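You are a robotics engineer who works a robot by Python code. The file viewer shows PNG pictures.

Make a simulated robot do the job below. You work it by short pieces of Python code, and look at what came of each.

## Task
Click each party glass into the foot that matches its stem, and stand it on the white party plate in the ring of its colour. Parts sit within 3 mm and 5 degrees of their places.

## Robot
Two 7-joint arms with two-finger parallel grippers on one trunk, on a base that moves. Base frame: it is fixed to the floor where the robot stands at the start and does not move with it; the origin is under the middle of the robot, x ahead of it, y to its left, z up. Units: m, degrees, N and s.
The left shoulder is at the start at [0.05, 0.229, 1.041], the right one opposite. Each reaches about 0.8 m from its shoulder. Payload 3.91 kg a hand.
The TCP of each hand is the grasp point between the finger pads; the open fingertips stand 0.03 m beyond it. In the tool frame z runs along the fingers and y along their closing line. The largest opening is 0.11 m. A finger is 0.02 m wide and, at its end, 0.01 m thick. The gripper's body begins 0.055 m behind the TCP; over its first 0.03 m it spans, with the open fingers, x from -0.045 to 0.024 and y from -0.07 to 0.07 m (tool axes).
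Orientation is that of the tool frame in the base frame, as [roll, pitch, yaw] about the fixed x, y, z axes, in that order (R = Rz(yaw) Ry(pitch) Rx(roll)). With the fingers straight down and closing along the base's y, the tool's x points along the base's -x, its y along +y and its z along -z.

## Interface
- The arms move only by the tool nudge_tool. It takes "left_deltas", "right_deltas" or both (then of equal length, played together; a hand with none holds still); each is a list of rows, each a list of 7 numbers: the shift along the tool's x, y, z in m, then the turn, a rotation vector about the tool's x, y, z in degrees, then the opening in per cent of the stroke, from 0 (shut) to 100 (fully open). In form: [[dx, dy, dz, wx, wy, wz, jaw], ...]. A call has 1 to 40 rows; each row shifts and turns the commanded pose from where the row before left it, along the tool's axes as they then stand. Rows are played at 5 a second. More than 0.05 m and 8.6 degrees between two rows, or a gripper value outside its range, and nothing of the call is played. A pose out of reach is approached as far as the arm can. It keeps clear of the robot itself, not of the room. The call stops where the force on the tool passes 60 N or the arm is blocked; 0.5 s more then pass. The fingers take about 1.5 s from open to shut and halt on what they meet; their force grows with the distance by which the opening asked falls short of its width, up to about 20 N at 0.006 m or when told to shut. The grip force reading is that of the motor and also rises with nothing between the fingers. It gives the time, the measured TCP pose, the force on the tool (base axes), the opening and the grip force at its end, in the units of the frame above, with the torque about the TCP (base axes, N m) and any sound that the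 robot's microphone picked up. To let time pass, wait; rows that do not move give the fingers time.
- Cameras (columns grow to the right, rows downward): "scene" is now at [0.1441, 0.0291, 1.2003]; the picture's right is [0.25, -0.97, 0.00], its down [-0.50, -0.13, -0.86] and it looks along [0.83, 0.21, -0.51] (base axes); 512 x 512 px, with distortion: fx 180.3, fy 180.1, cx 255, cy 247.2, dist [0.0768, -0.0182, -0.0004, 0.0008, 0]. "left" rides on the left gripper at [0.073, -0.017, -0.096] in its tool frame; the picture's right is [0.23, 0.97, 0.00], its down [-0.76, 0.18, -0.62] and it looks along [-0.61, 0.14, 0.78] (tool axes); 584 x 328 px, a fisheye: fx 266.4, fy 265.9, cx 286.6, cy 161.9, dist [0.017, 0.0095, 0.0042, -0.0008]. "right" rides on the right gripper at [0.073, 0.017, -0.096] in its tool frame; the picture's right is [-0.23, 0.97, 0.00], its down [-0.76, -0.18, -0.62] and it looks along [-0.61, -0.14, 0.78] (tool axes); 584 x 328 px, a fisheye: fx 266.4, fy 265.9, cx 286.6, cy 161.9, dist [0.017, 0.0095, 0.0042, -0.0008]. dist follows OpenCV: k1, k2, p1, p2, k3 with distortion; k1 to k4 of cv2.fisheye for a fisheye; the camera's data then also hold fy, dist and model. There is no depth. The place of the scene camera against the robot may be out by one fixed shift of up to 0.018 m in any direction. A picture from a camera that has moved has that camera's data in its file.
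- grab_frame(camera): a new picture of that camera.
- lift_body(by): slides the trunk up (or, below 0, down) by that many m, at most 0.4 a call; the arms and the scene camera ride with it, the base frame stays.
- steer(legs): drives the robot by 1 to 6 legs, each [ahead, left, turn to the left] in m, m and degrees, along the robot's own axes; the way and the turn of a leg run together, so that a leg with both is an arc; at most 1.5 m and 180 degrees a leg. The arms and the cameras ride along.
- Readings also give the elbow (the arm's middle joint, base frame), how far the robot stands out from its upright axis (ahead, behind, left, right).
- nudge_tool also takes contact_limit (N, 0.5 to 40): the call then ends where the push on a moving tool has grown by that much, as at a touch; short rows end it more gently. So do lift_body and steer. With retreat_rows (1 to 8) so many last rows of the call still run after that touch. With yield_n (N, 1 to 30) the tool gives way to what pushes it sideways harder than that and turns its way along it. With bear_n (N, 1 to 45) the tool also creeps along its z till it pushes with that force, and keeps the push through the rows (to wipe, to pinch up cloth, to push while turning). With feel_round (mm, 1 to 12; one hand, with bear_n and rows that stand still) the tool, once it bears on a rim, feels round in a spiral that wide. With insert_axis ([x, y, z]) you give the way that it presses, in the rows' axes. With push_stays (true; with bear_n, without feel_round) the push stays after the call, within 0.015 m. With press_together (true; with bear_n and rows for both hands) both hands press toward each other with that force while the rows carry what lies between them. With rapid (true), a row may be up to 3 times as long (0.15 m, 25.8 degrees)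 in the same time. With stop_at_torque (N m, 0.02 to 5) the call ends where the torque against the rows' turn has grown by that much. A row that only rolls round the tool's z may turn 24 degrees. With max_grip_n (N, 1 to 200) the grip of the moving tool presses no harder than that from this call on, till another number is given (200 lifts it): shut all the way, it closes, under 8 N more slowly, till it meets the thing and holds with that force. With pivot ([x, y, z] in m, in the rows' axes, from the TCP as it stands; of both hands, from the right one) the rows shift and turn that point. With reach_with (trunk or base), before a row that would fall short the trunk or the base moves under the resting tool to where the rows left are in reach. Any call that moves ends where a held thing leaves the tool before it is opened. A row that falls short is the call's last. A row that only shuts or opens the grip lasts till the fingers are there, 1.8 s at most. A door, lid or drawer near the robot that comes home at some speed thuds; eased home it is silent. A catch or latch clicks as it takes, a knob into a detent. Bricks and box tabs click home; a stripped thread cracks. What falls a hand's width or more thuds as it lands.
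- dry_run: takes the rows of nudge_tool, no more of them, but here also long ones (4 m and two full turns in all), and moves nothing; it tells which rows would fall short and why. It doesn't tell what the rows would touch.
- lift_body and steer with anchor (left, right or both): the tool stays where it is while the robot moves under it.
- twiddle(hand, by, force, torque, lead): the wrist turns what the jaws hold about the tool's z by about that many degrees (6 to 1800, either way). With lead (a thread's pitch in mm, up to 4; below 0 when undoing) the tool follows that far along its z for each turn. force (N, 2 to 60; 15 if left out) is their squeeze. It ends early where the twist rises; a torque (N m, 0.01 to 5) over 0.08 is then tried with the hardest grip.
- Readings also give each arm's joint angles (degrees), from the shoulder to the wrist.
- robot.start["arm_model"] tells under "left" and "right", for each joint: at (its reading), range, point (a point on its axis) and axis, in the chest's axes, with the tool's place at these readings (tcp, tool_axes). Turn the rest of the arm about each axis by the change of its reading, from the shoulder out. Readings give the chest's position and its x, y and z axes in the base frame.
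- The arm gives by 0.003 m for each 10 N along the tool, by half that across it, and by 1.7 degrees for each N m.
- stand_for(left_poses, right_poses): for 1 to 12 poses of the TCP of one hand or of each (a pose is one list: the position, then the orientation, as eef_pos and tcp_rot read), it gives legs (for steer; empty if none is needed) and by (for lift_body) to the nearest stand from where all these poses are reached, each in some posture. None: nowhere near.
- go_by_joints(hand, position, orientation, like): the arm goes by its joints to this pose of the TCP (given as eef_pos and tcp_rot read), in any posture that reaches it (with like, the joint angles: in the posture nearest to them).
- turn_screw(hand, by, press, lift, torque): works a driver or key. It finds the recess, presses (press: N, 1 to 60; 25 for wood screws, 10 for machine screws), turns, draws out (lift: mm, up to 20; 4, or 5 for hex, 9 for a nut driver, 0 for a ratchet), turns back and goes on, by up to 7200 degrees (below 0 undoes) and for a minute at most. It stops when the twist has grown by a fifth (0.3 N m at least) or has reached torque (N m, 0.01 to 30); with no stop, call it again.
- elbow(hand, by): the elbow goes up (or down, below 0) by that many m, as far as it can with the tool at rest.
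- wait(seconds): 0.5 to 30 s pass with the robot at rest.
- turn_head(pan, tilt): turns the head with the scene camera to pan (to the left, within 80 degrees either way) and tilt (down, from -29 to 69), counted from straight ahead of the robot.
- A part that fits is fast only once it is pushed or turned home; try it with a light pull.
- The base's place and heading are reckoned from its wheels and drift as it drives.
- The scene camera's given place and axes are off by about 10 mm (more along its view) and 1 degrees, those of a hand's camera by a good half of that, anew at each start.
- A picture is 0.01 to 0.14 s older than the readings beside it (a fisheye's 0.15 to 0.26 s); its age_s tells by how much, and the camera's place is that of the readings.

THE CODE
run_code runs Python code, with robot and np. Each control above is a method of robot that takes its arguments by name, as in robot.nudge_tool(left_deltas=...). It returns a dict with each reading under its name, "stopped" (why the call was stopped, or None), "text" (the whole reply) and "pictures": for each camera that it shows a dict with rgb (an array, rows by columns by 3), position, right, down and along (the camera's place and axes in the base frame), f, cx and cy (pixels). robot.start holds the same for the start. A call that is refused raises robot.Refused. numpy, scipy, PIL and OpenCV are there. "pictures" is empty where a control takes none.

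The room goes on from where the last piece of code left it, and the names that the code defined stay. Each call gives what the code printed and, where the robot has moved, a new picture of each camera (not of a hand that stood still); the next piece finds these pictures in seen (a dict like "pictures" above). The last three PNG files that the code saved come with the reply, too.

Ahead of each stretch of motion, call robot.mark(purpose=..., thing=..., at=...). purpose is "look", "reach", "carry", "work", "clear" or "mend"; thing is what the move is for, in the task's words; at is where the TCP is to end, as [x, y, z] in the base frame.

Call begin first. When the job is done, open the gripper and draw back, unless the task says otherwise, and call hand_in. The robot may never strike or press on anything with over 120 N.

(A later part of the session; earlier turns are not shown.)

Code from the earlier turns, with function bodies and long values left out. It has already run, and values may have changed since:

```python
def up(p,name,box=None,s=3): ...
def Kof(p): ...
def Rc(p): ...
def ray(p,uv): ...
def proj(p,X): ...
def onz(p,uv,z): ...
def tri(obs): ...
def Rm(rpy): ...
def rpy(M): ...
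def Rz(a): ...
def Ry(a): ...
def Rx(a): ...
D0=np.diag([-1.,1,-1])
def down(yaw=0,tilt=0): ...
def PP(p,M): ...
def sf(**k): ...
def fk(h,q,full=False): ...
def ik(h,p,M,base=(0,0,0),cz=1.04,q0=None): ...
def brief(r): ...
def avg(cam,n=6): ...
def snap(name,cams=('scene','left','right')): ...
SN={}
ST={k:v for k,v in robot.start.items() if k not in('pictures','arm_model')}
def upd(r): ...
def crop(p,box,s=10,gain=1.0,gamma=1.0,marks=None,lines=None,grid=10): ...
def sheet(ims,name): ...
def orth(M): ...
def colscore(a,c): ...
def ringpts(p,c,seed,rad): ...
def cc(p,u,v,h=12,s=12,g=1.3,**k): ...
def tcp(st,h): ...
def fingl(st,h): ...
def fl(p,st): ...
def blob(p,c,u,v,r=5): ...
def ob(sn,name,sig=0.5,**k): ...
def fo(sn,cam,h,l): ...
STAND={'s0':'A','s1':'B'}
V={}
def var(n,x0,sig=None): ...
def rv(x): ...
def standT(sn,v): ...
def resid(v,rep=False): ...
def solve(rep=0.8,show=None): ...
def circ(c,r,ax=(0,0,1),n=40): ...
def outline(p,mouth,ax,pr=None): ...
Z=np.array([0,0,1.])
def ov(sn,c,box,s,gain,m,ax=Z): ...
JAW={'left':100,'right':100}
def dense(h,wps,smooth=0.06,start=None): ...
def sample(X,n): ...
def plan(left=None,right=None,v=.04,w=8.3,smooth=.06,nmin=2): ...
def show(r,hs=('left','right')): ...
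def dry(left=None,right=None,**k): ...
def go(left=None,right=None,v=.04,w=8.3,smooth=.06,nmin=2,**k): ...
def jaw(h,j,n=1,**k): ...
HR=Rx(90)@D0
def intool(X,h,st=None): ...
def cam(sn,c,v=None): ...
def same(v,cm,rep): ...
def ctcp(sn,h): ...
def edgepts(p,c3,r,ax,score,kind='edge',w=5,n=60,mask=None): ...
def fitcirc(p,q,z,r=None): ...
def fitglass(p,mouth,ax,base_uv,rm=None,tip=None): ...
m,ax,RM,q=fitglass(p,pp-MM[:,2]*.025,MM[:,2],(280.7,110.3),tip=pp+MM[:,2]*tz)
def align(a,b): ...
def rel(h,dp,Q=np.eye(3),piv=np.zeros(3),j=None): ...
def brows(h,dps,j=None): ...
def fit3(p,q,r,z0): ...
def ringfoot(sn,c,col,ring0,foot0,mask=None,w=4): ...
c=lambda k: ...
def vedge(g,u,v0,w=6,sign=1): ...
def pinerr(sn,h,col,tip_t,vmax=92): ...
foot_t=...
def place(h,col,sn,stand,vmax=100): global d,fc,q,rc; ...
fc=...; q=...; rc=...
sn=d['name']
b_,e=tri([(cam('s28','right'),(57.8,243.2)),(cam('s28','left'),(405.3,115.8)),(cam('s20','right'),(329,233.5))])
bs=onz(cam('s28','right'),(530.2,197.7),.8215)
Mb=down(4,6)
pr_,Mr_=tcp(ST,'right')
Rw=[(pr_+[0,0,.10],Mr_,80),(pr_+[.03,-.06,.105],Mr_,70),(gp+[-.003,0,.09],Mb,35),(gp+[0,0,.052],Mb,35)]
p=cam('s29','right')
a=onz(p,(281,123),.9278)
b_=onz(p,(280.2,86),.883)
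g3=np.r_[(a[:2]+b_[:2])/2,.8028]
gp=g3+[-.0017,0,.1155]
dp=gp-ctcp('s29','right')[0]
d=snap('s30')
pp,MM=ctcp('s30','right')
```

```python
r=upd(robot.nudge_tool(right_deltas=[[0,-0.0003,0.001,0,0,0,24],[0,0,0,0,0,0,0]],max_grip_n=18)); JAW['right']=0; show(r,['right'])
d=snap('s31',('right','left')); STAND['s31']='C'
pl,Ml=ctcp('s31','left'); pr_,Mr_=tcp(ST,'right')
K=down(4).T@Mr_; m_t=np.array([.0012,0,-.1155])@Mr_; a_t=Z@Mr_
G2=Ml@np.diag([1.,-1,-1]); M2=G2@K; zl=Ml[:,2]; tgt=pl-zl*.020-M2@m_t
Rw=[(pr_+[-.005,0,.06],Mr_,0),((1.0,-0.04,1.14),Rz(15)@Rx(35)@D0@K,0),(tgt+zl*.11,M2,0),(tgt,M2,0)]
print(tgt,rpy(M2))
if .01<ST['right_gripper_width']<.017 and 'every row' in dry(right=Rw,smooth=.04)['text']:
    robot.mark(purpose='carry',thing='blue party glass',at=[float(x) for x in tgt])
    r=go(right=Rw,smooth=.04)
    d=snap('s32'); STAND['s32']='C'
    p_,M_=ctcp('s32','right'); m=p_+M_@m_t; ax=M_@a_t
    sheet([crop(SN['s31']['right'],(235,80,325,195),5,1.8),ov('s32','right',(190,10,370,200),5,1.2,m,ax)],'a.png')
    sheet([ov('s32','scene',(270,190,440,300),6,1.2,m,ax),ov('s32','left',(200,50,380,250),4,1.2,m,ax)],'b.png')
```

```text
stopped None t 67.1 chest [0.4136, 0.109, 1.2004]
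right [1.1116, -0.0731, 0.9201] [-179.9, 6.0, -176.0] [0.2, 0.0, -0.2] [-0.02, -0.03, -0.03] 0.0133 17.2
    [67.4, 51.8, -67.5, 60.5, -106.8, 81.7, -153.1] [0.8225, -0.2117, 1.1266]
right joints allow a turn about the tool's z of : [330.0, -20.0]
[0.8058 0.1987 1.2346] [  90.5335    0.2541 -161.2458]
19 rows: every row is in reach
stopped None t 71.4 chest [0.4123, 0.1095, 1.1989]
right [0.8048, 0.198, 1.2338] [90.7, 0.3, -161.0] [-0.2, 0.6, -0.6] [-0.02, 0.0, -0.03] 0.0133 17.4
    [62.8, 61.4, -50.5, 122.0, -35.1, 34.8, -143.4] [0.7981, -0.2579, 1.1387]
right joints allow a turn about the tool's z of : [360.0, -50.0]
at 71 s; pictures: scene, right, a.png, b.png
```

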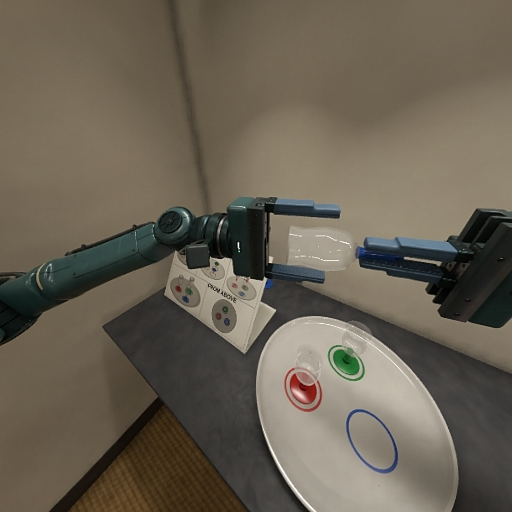

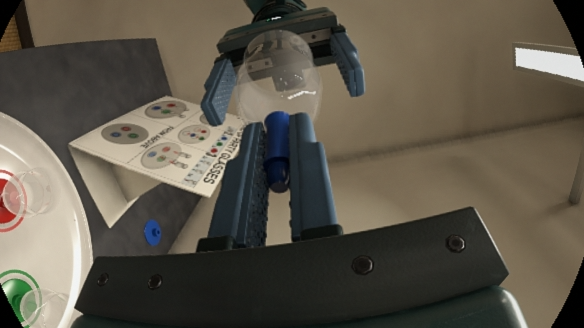

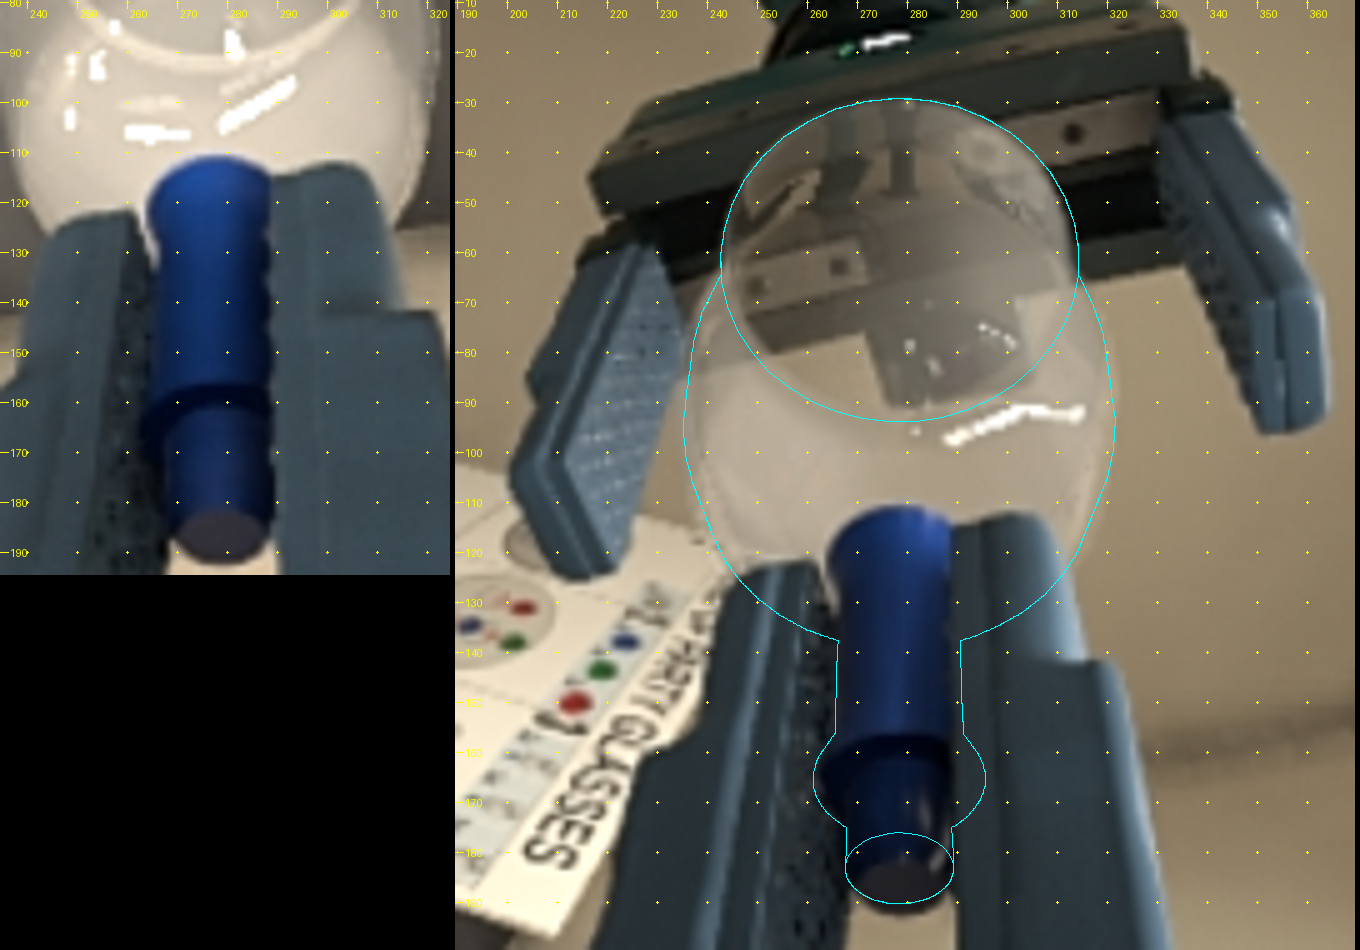

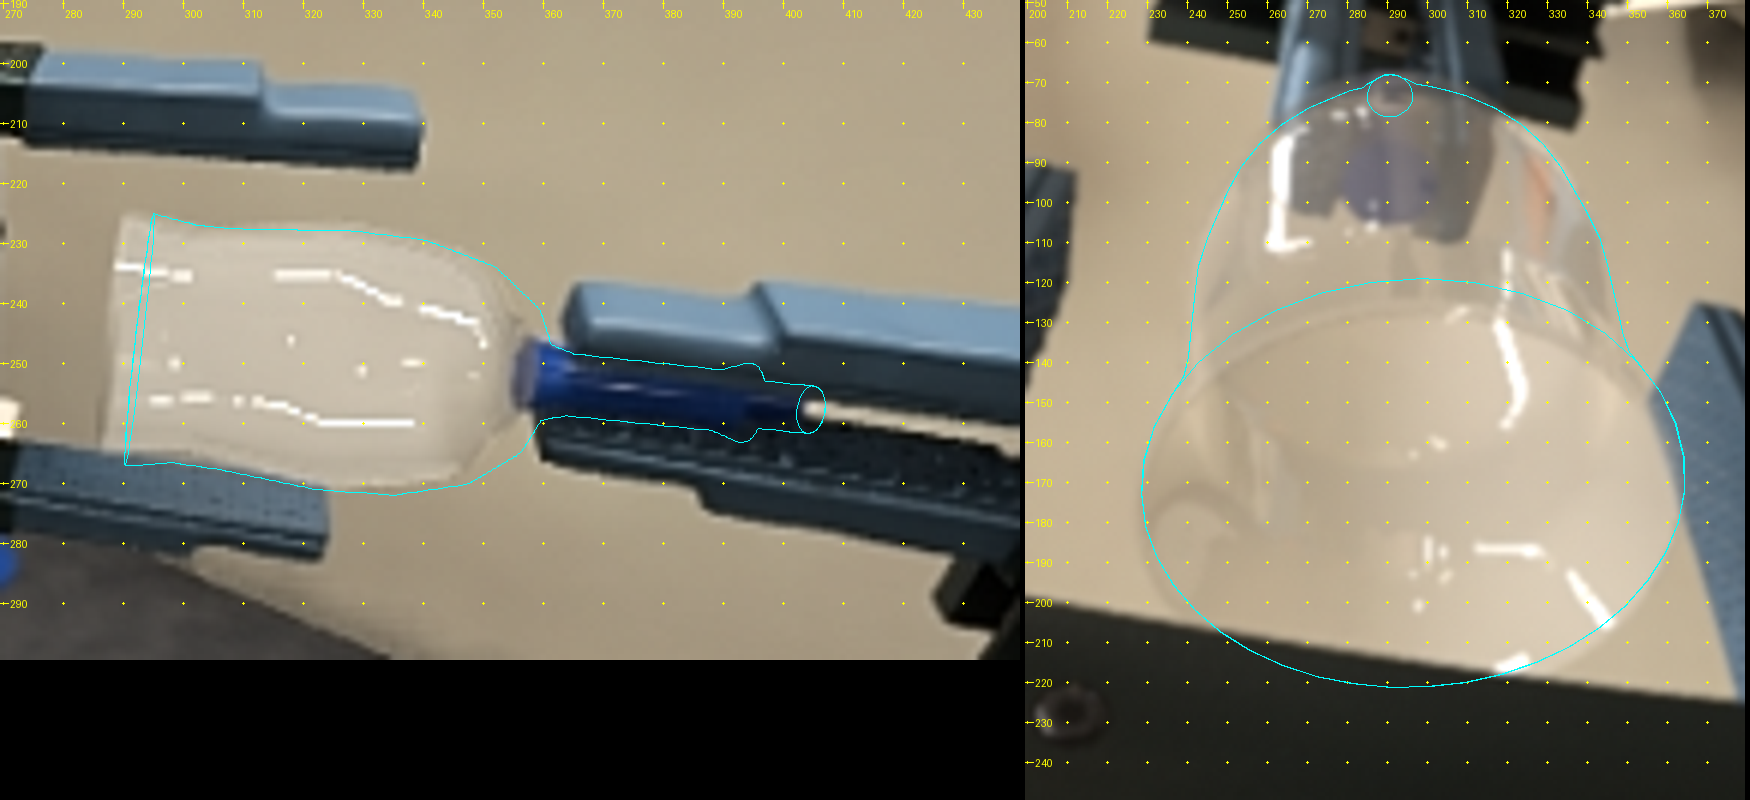

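```python
c=lambda k:cam('s32',k)
b_,e=tri([(c('left'),(289.7,94.5)),(c('right'),(278,121.5)),(c('scene'),(356.8,252))]); pp,MM=ctcp('s32','left'); bt=(b_-pp)@MM; print('base',e,bt)
dl=bt-[0,0,.056]; print(dl)
if np.abs(dl).max()<.012:
    robot.mark(purpose='reach',thing='blue party glass',at=[float(x) for x in pp+MM@dl])
    r=upd(robot.nudge_tool(left_deltas=[[*map(float,dl),0,0,0,64],[0,0,0,0,0,0,0]],max_grip_n=20)); JAW['left']=0; show(r)
    if 0.048<ST['left_gripper_width']<0.06:
        robot.mark(purpose='clear',thing='blue party glass',at=ST['right_eef_pos'])
        jaw('right',40)
    d=snap('s33'); STAND['s33']='C'
    p_,M_=ctcp('s33','left'); m=p_-M_[:,2]*.024
    sheet([ov('s33','right',(190,10,370,200),5,1.2,m,M_[:,2]),ov('s33','left',(190,40,400,250),4,1.2,m,M_[:,2])],'a.png')
    sheet([crop(d['left'],(265,55,315,120),12,1.6,grid=5),crop(d['right'],(250,100,310,200),8,1.8,grid=5),crop(d['scene'],(345,235,415,275),10,1.6,grid=5)],'b.png')
```

```text
base [array([1.3, 2.7]), array([ 1.8, -2.5]), array([1.5, 0.4])] [0.002  0.001  0.0593]
[0.002  0.001  0.0033]
stopped None t 72.6 chest [0.4123, 0.1095, 1.1989]
left [0.7686, 0.282, 1.232] [-89.6, 0.1, -155.1] [1.4, -0.3, 0.6] [-0.03, -0.01, 0.03] 0.0523 19.7
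    [70.1, 49.0, -60.2, 118.9, 139.6, -29.7, 39.7] [0.458, 0.6277, 1.1361]
right [0.805, 0.1979, 1.2337] [90.7, 0.4, -161.0] [-0.4, 0.3, 0.6] [0.04, -0.05, 0.04] 0.0124 16.2
    [62.7, 61.4, -50.4, 122.0, -35.1, 34.9, -143.5] [0.7981, -0.2579, 1.1387]
left joints allow a turn about the tool's z of : [230.0, -150.0]
stopped None t 73.4 chest [0.4124, 0.1095, 1.1989]
right [0.805, 0.198, 1.2336] [90.7, 0.4, -160.9] [0.6, 0.8, 0.0] [0.03, 0.0, 0.03] 0.0444 0.1
    [62.7, 61.3, -50.4, 122.0, -35.1, 34.9, -143.5] [0.8007, -0.2597, 1.1343]
left_mean force : [0.05, -0.09, -0.03]
right_mean force : [-0.28, 0.17, -0.04]
right joints allow a turn about the tool's z of : [360.0, -50.0]
at 73 s; pictures: scene, right, left, a.png, b.png
```

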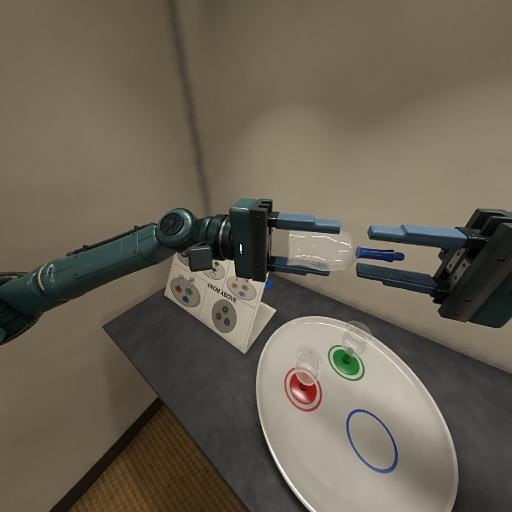

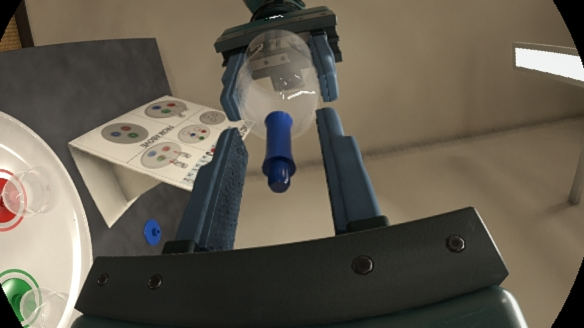

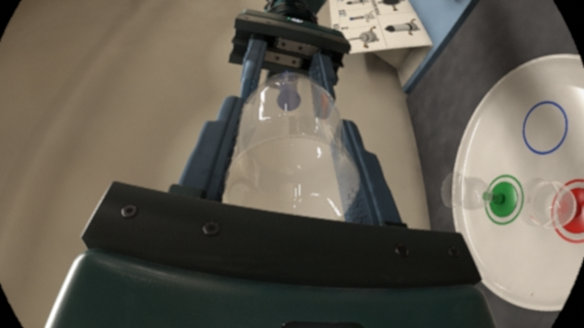

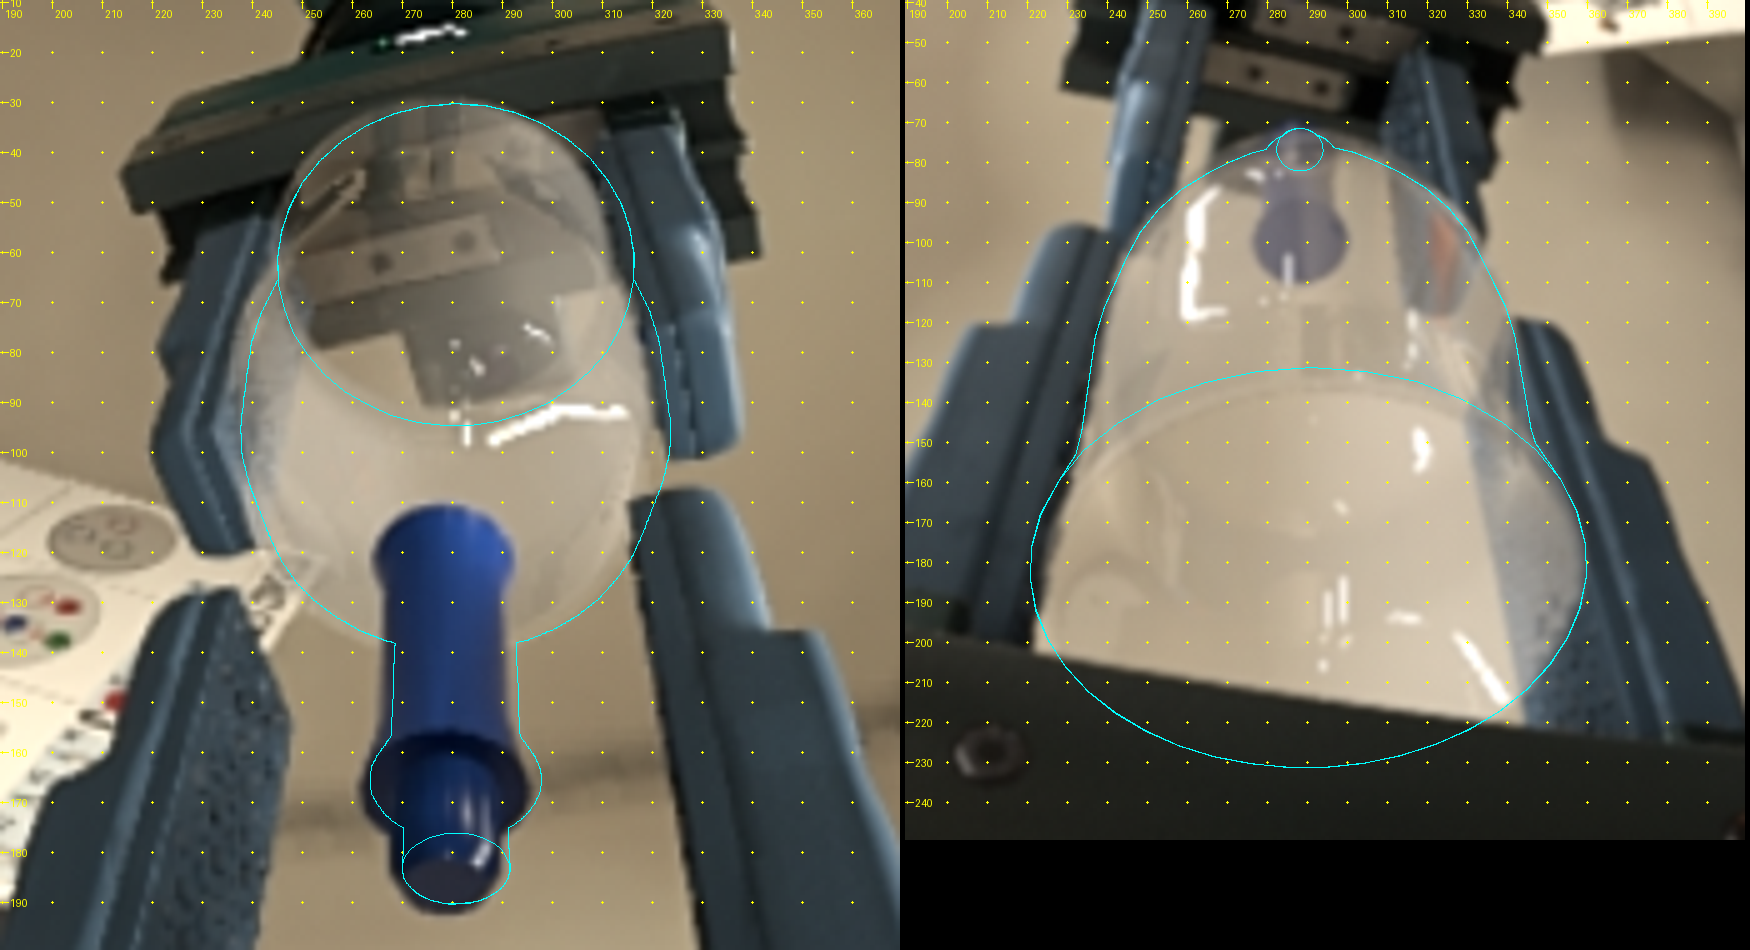

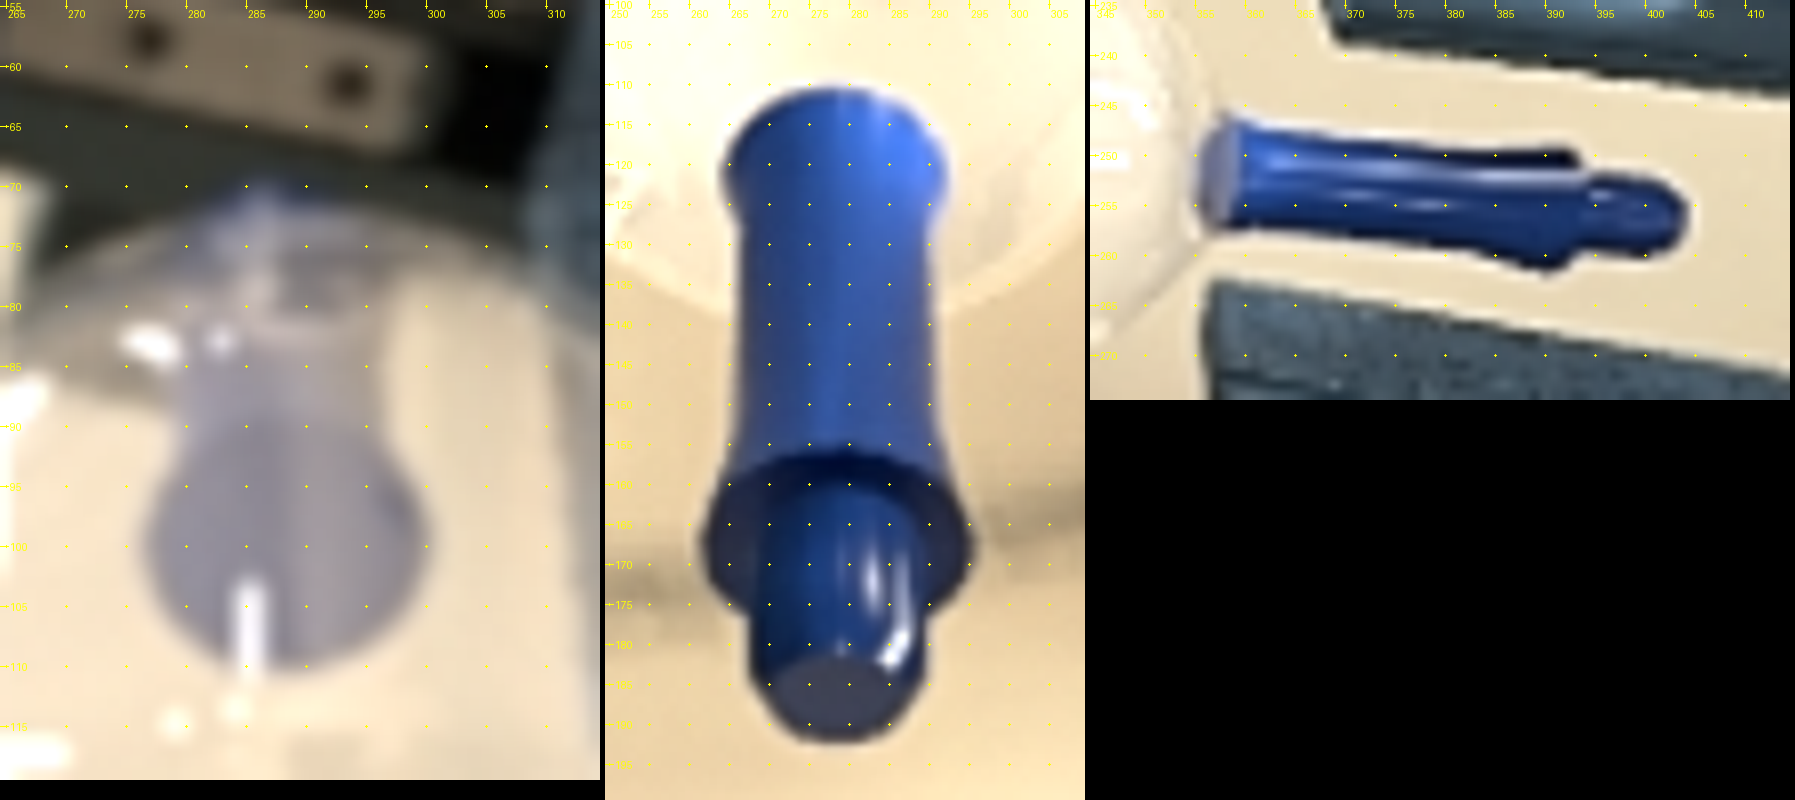

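```python
robot.mark(purpose='carry',thing='blue party glass',at=[1.047,0.561,0.935])
r=upd(robot.steer(legs=[[0.009,0.171,-39.5]])); show(r); print(ST['robot x, y, heading'])
d=snap('s34'); STAND['s34']='D'
p=cam('s34','scene')
L_=[proj(p,circ(np.r_[V['ring'+c],V['ringz']],.0434)) for c in('red','green','blue')]
sheet([crop(p,(0,200,512,512),3,1.2,grid=50,lines=L_,marks=proj(p,[V['p_cardTR'],V['p_cardBR'],V['p_bsock']]))],'a.png')
p=cam('s34','left'); p['side']='left'; pp,MM=ctcp('s34','left')
m,ax,_,q=fitglass(p,pp+MM@[0,0,-.025],MM@[0,0,1],(288.5,99.6),rm=RM); print('mouth',(m-pp)@MM,'ax',ax@MM,'tip',(m+ax*.125-pp)@MM)
pr=cam('s34','right')
sheet([crop(p,(200,50,380,230),4,1.2,marks=q),crop(pr,(0,0,300,260),4,1.2,grid=50,marks=proj(pr,[V['p_cardTR'],V['p_cardBR'],V['p_bsock']]))],'b.png')
```

```text
stopped None t 75.7 chest [0.4085, 0.279, 1.1998]
left [0.7916, 0.1891, 1.2324] [-89.6, 0.1, 166.1] [-0.4, -0.2, 0.5] [0.0, 0.06, -0.02] 0.0531 20.4
    [70.1, 49.1, -60.1, 119.0, 139.6, -29.7, 39.7] [0.7693, 0.6505, 1.1361]
right [0.7681, 0.0998, 1.2323] [90.8, 0.3, 160.2] [0.2, -0.1, 0.5] [0.02, 0.02, -0.01] 0.0444 0.2
    [62.7, 61.4, -50.4, 122.0, -35.1, 34.9, -143.5] [0.4779, -0.2483, 1.1405]
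[0.4103, 0.2774, -14.7]
mouth [-0.0021  0.0013 -0.0206] ax [ 0.0245 -0.0174  0.9995] tip [ 0.001  -0.0009  0.1044]
at 76 s; pictures: scene, right, left, a.png, b.png
```

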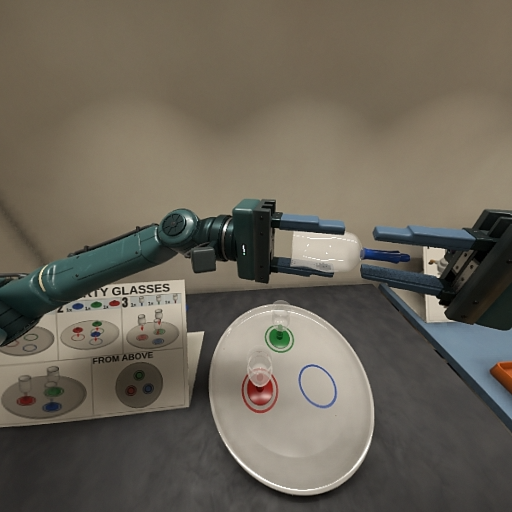

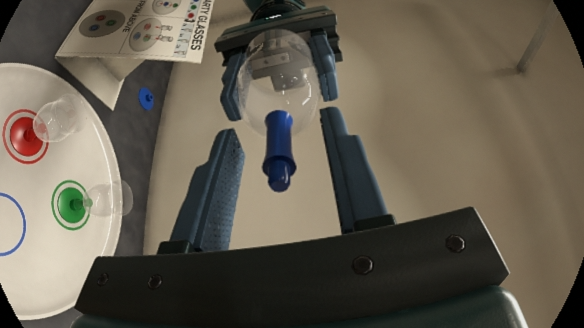

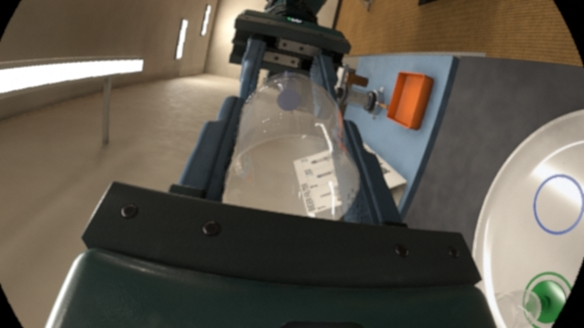

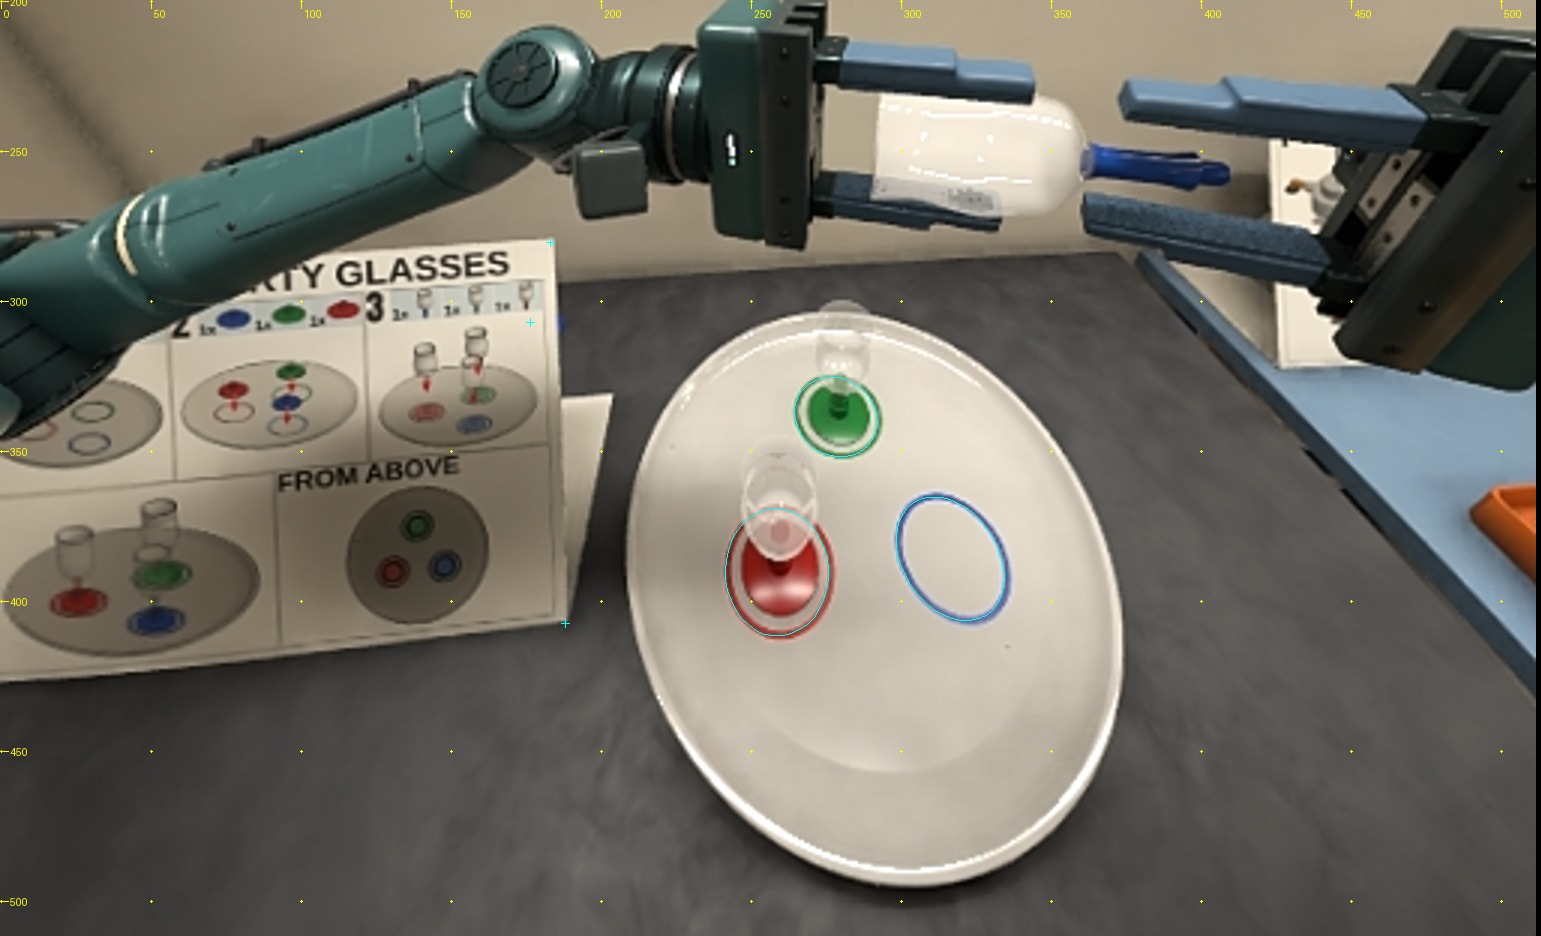

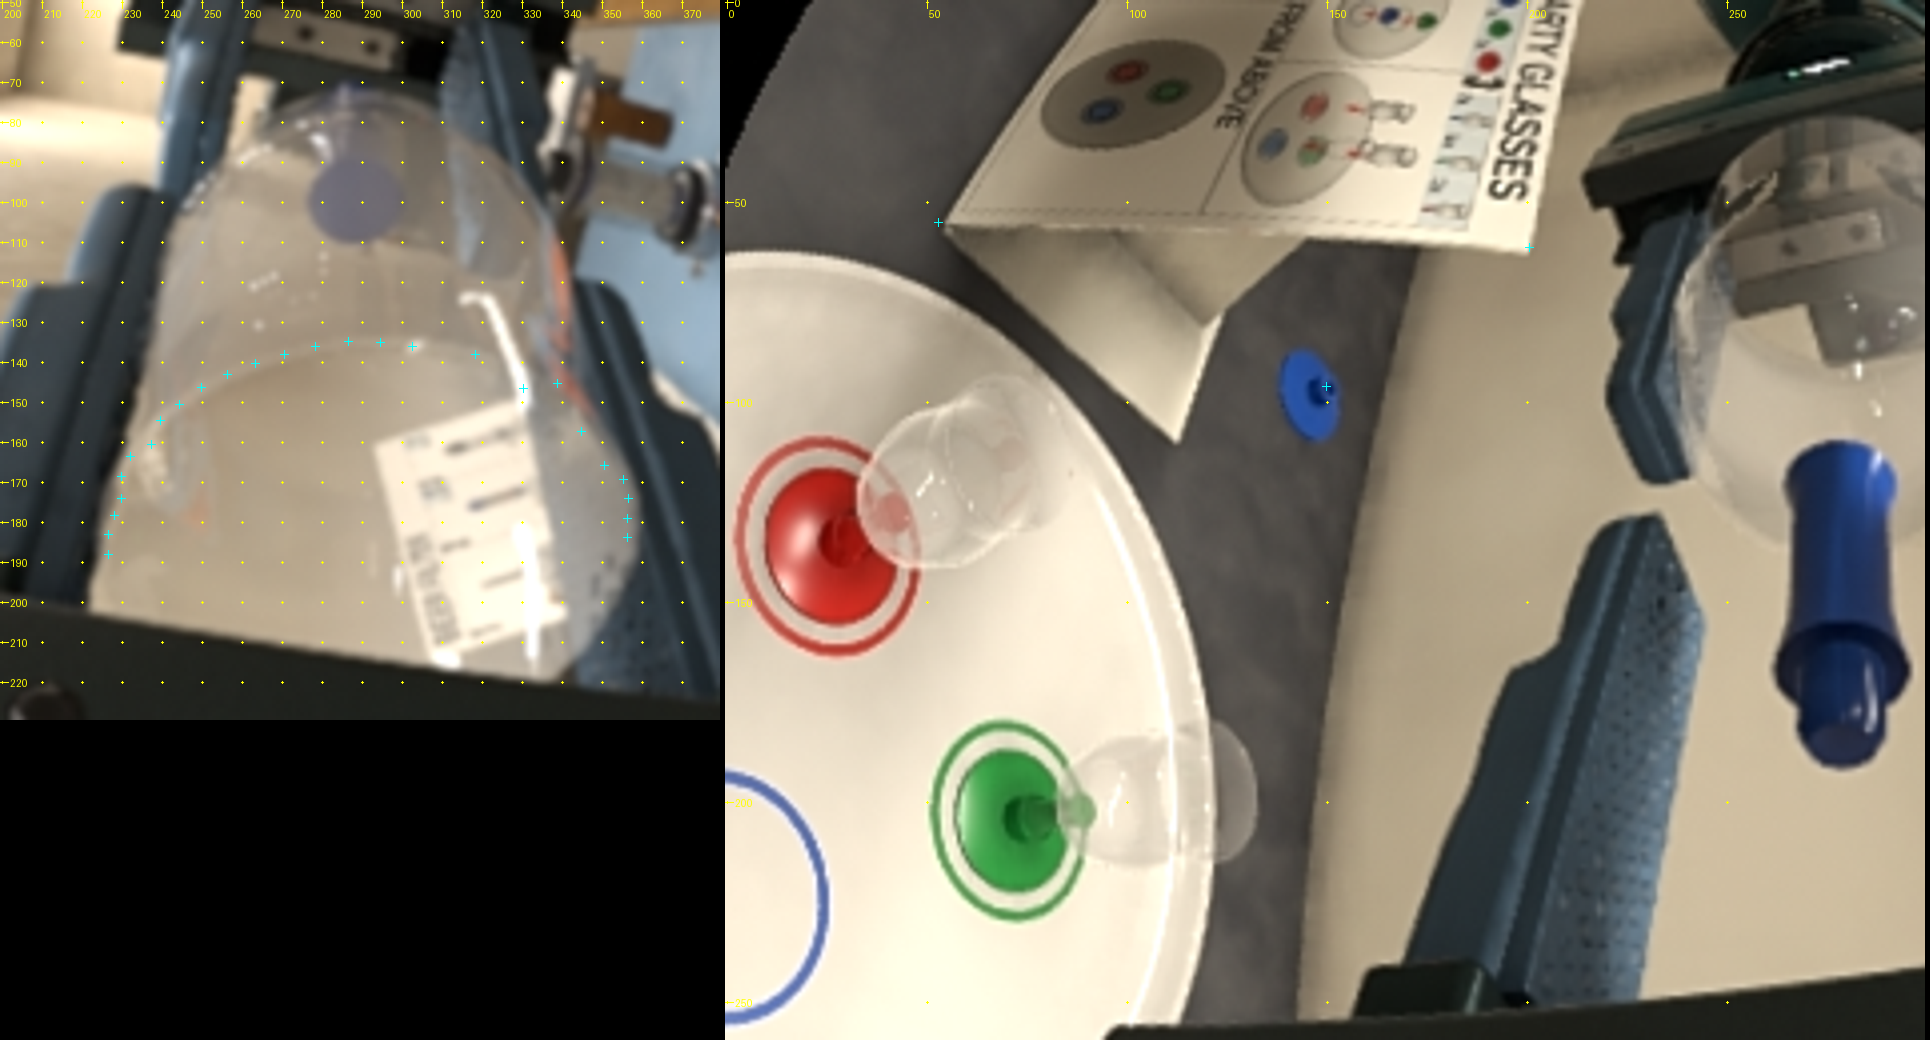

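```python
axt=np.array([.015,-.008,1]); axt/=np.linalg.norm(axt); tip_t=np.array([.001,-.0007,.103])
M_=down(4); Mi=align(M_@axt,-Z)@M_
pl,Ml=tcp(ST,'left'); pr_,Mr_=tcp(ST,'right'); bs=np.array([1.047,.561,.8215]); T=bs+[0,0,.13]-Mi@tip_t
Lw=[(pl-Ml[:,2]*.06,Ml,0),((1.00,0.33,1.14),Rz(0)@Rx(-10)@D0,0),((1.04,0.42,1.09),Mi,0),(T,Mi,0)]
Rw=[(pr_-Mr_[:,2]*.07,Mr_,60),((0.73,-0.09,1.17),Rz(-5)@HR,80)]
o=plan(Lw,None,smooth=.04); n=len(o['left'][0]); orr=plan(None,Rw,nmin=10)['right'][0]; orr=orr+[[0,0,0,0,0,0,80]]*(n-len(orr))
print(o['left'][1][:,:3])
t=robot.dry_run(left_deltas=o['left'][0],right_deltas=orr)['text']; print(t)
if 'every row' in t:
    r=upd(robot.nudge_tool(left_deltas=o['left'][0],right_deltas=orr)); JAW['right']=80; show(r)
    d=snap('s35'); STAND['s35']='D'
    sheet([crop(d['scene'],(40,170,260,340),5,1.2,grid=50)],'a.png'); up(d['right'],'b.png',(150,0,400,200),5)
```

```text
[[0.7916 0.1891 1.2324]
 [0.7936 0.1965 1.2323]
 [0.7997 0.2177 1.2316]
 [0.8119 0.2431 1.2283]
 [0.8289 0.2566 1.2211]
 [0.8474 0.2649 1.2124]
 [0.866  0.2729 1.2036]
 [0.8846 0.2808 1.1947]
 [0.9032 0.2888 1.1859]
 [0.9218 0.2967 1.1771]
 [0.9405 0.3046 1.1682]
 [0.9591 0.3126 1.1594]
 [0.9776 0.3209 1.1504]
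 [0.9954 0.3334 1.1399]
 [1.0111 0.3568 1.1253]
 [1.0252 0.3876 1.1083]
 [1.0361 0.4209 1.0927]
 [1.0413 0.4571 1.081 ]
 [1.0434 0.4948 1.0712]
 [1.0451 0.5307 1.0621]
 [1.0461 0.5533 1.0564]
 [1.0465 0.5608 1.0545]]
every row is in reach
stopped None t 80.2 chest [0.4085, 0.2795, 1.1999]
left [1.0461, 0.5602, 1.0539] [179.3, 0.9, -176.2] [-0.2, -0.7, 0.4] [0.0, -0.01, -0.02] 0.0531 20.3
    [97.1, 54.0, -93.5, 64.8, 91.8, -93.3, 29.3] [0.7634, 0.6691, 1.2209]
right [0.729, -0.0891, 1.1718] [90.0, 0.0, 174.8] [-0.3, -0.1, 0.0] [0.02, -0.01, 0.01] 0.0874 0.0
    [45.0, 70.6, -38.3, 92.6, -14.1, 84.9, -171.2] [0.4157, -0.2558, 1.1263]
left joints allow a turn about the tool's z of : [200.0, -140.0]
right joints allow a turn about the tool's z of : [360.0, -40.0]
at 80 s; pictures: scene, right, left, a.png, b.png
```

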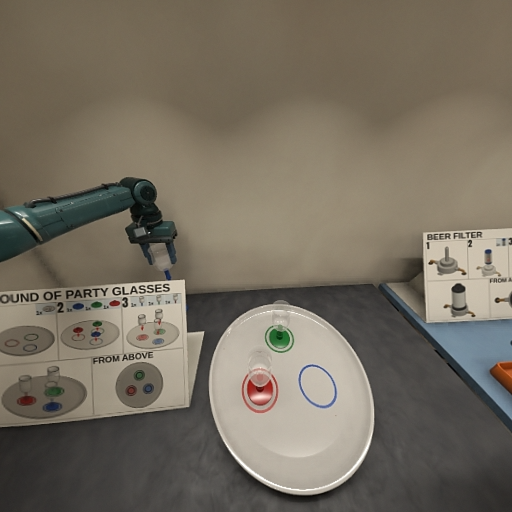

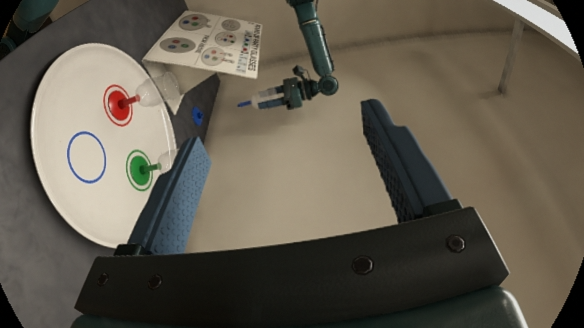

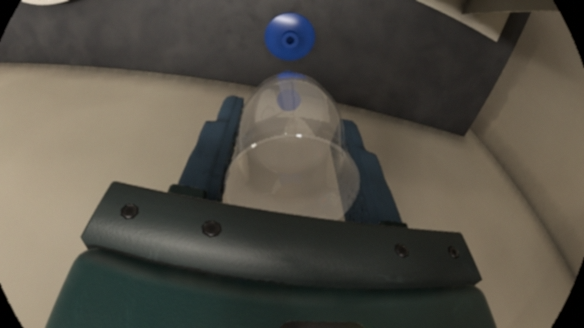

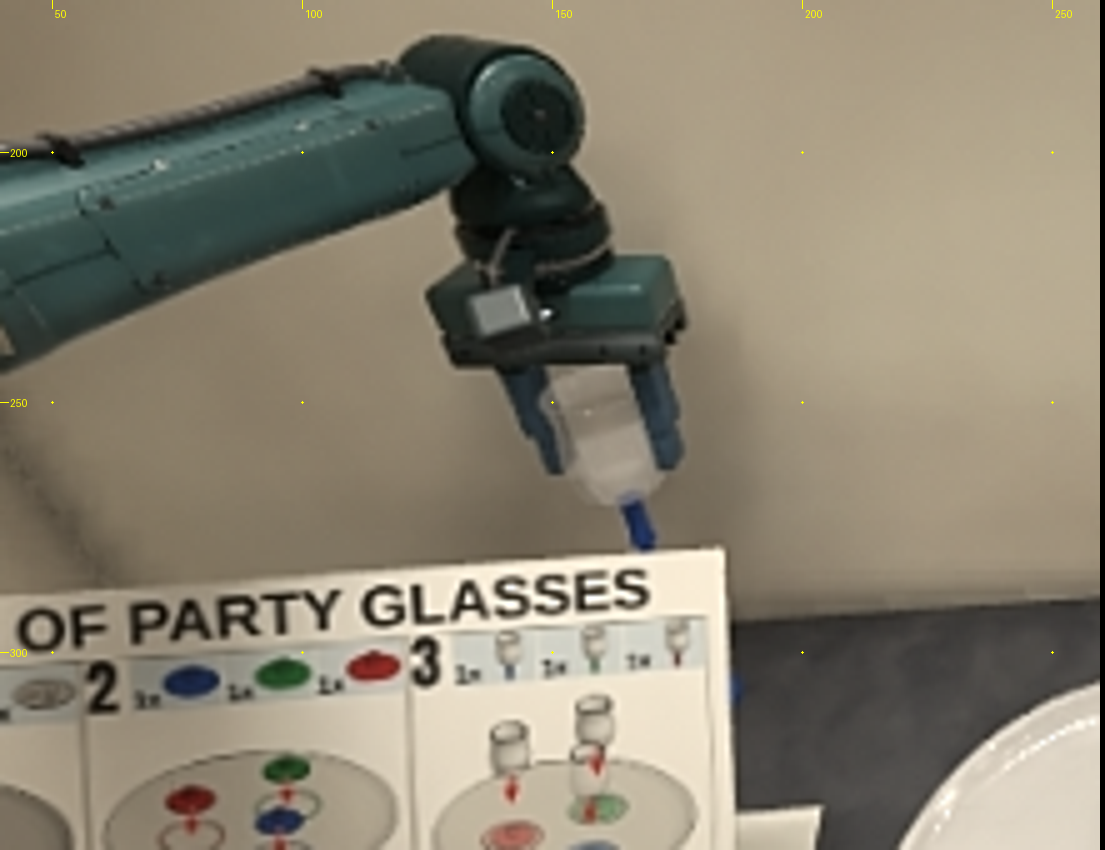

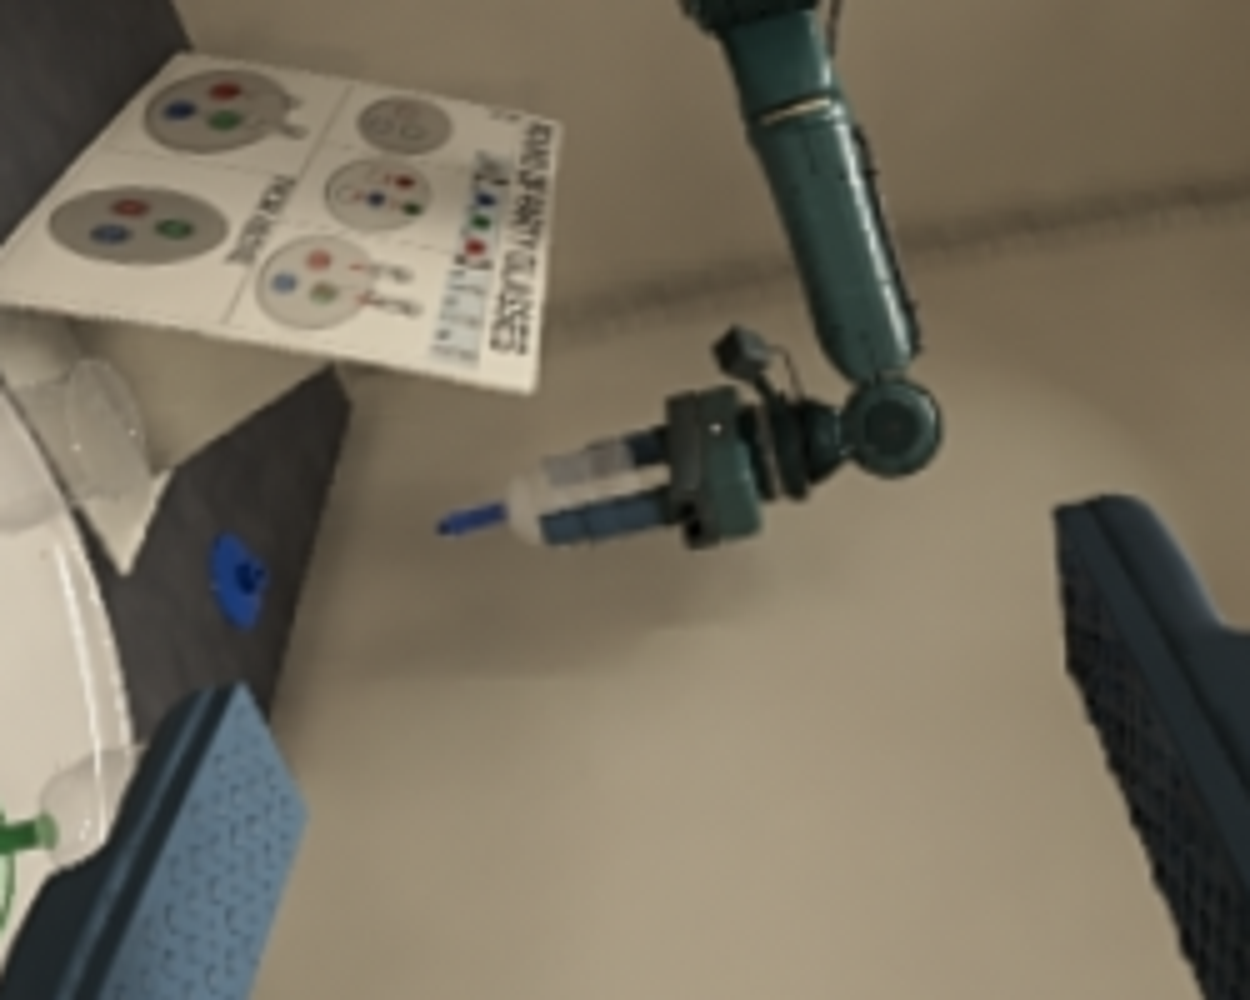

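```python
p=cam('s35','left'); p['side']='left'; pp,MM=ctcp('s35','left')
m,ax,_,q=fitglass(p,pp+MM@[-.002,0.001,-.022],MM@[0.02,-.01,1],(288.5,99.6),rm=RM); print('mouth',(m-pp)@MM,'ax',ax@MM,ax,'tip',(m+ax*.125-pp)@MM)
tip_t=(m+ax*.125-pp)@MM; ims=[crop(p,(200,0,380,230),4,1.2,marks=q)]
c0=np.r_[bs[:2],.805]
for w in(8,4):
    qf=edgepts(p,c0,.0324,Z,colscore(p['rgb'],'blue'),w=w); f_=fitcirc(p,qf,.805); c0=np.r_[f_[0][:2],.805]
print(f_,fit3(p,qf,.0324,.805)); e=c0+[0,0,.0165+.014]-(m+ax*.125); print(e)
if np.abs(e[:2]).max()<.012:
    r=go(left=[rel('left',e)],v=.025)
    d=snap('s36'); STAND['s36']='D'
    p=cam('s36','left'); p['side']='left'; pp,MM=ctcp('s36','left')
    m,ax,_,q=fitglass(p,pp+MM@[-.002,0.001,-.022],MM@[0.02,-.01,1],(288.5,99.6),rm=RM); print('mouth',(m-pp)@MM,'ax',ax@MM,ax,'tip',(m+ax*.125-pp)@MM)
    e=pinerr('s36','left','blue',tip_t,82)
    ims+=[crop(p,(240,15,335,120),9,1.5,grid=5,lines=[proj(p,circ(m+ax*.125,.004))])]
    up(d['right'],'b.png',(160,20,330,150),7)
sheet(ims,'a.png')
```

```text
mouth [-0.0016  0.0013 -0.0212] ax [ 0.0225 -0.0188  0.9998] [-0.0083 -0.0075 -1.0002] tip [ 0.0012 -0.001   0.1038]
(array([1.0479, 0.5666, 0.0327]), np.float64(0.00015470311758826685)) (array([1.0472, 0.5663, 0.8081]), np.float64(0.05))
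[ 0.0019  0.0053 -0.1147]
stopped None t 82.1 chest [0.407, 0.2789, 1.1974]
left [1.048, 0.5642, 0.9382] [179.3, 0.9, -176.2] [0.2, 0.2, -0.2] [-0.05, 0.0, 0.01] 0.0531 19.7
    [85.6, 53.2, -96.4, 62.8, 91.2, -79.5, 28.2] [0.767, 0.6644, 1.1797]
left joints allow a turn about the tool's z of : [200.0, -140.0]
mouth [-0.0016  0.0013 -0.0213] ax [ 0.0232 -0.0188  0.9998] [-0.0096 -0.0087 -1.0002] tip [ 0.0013 -0.001   0.1037]
foot [1.0487 0.5657 0.8036] 0.04 tip [1.0481 0.5658 0.8342] foot-tip mm [  0.687   -0.1557 -30.6043]
at 82 s; pictures: scene, left, b.png, a.png
```

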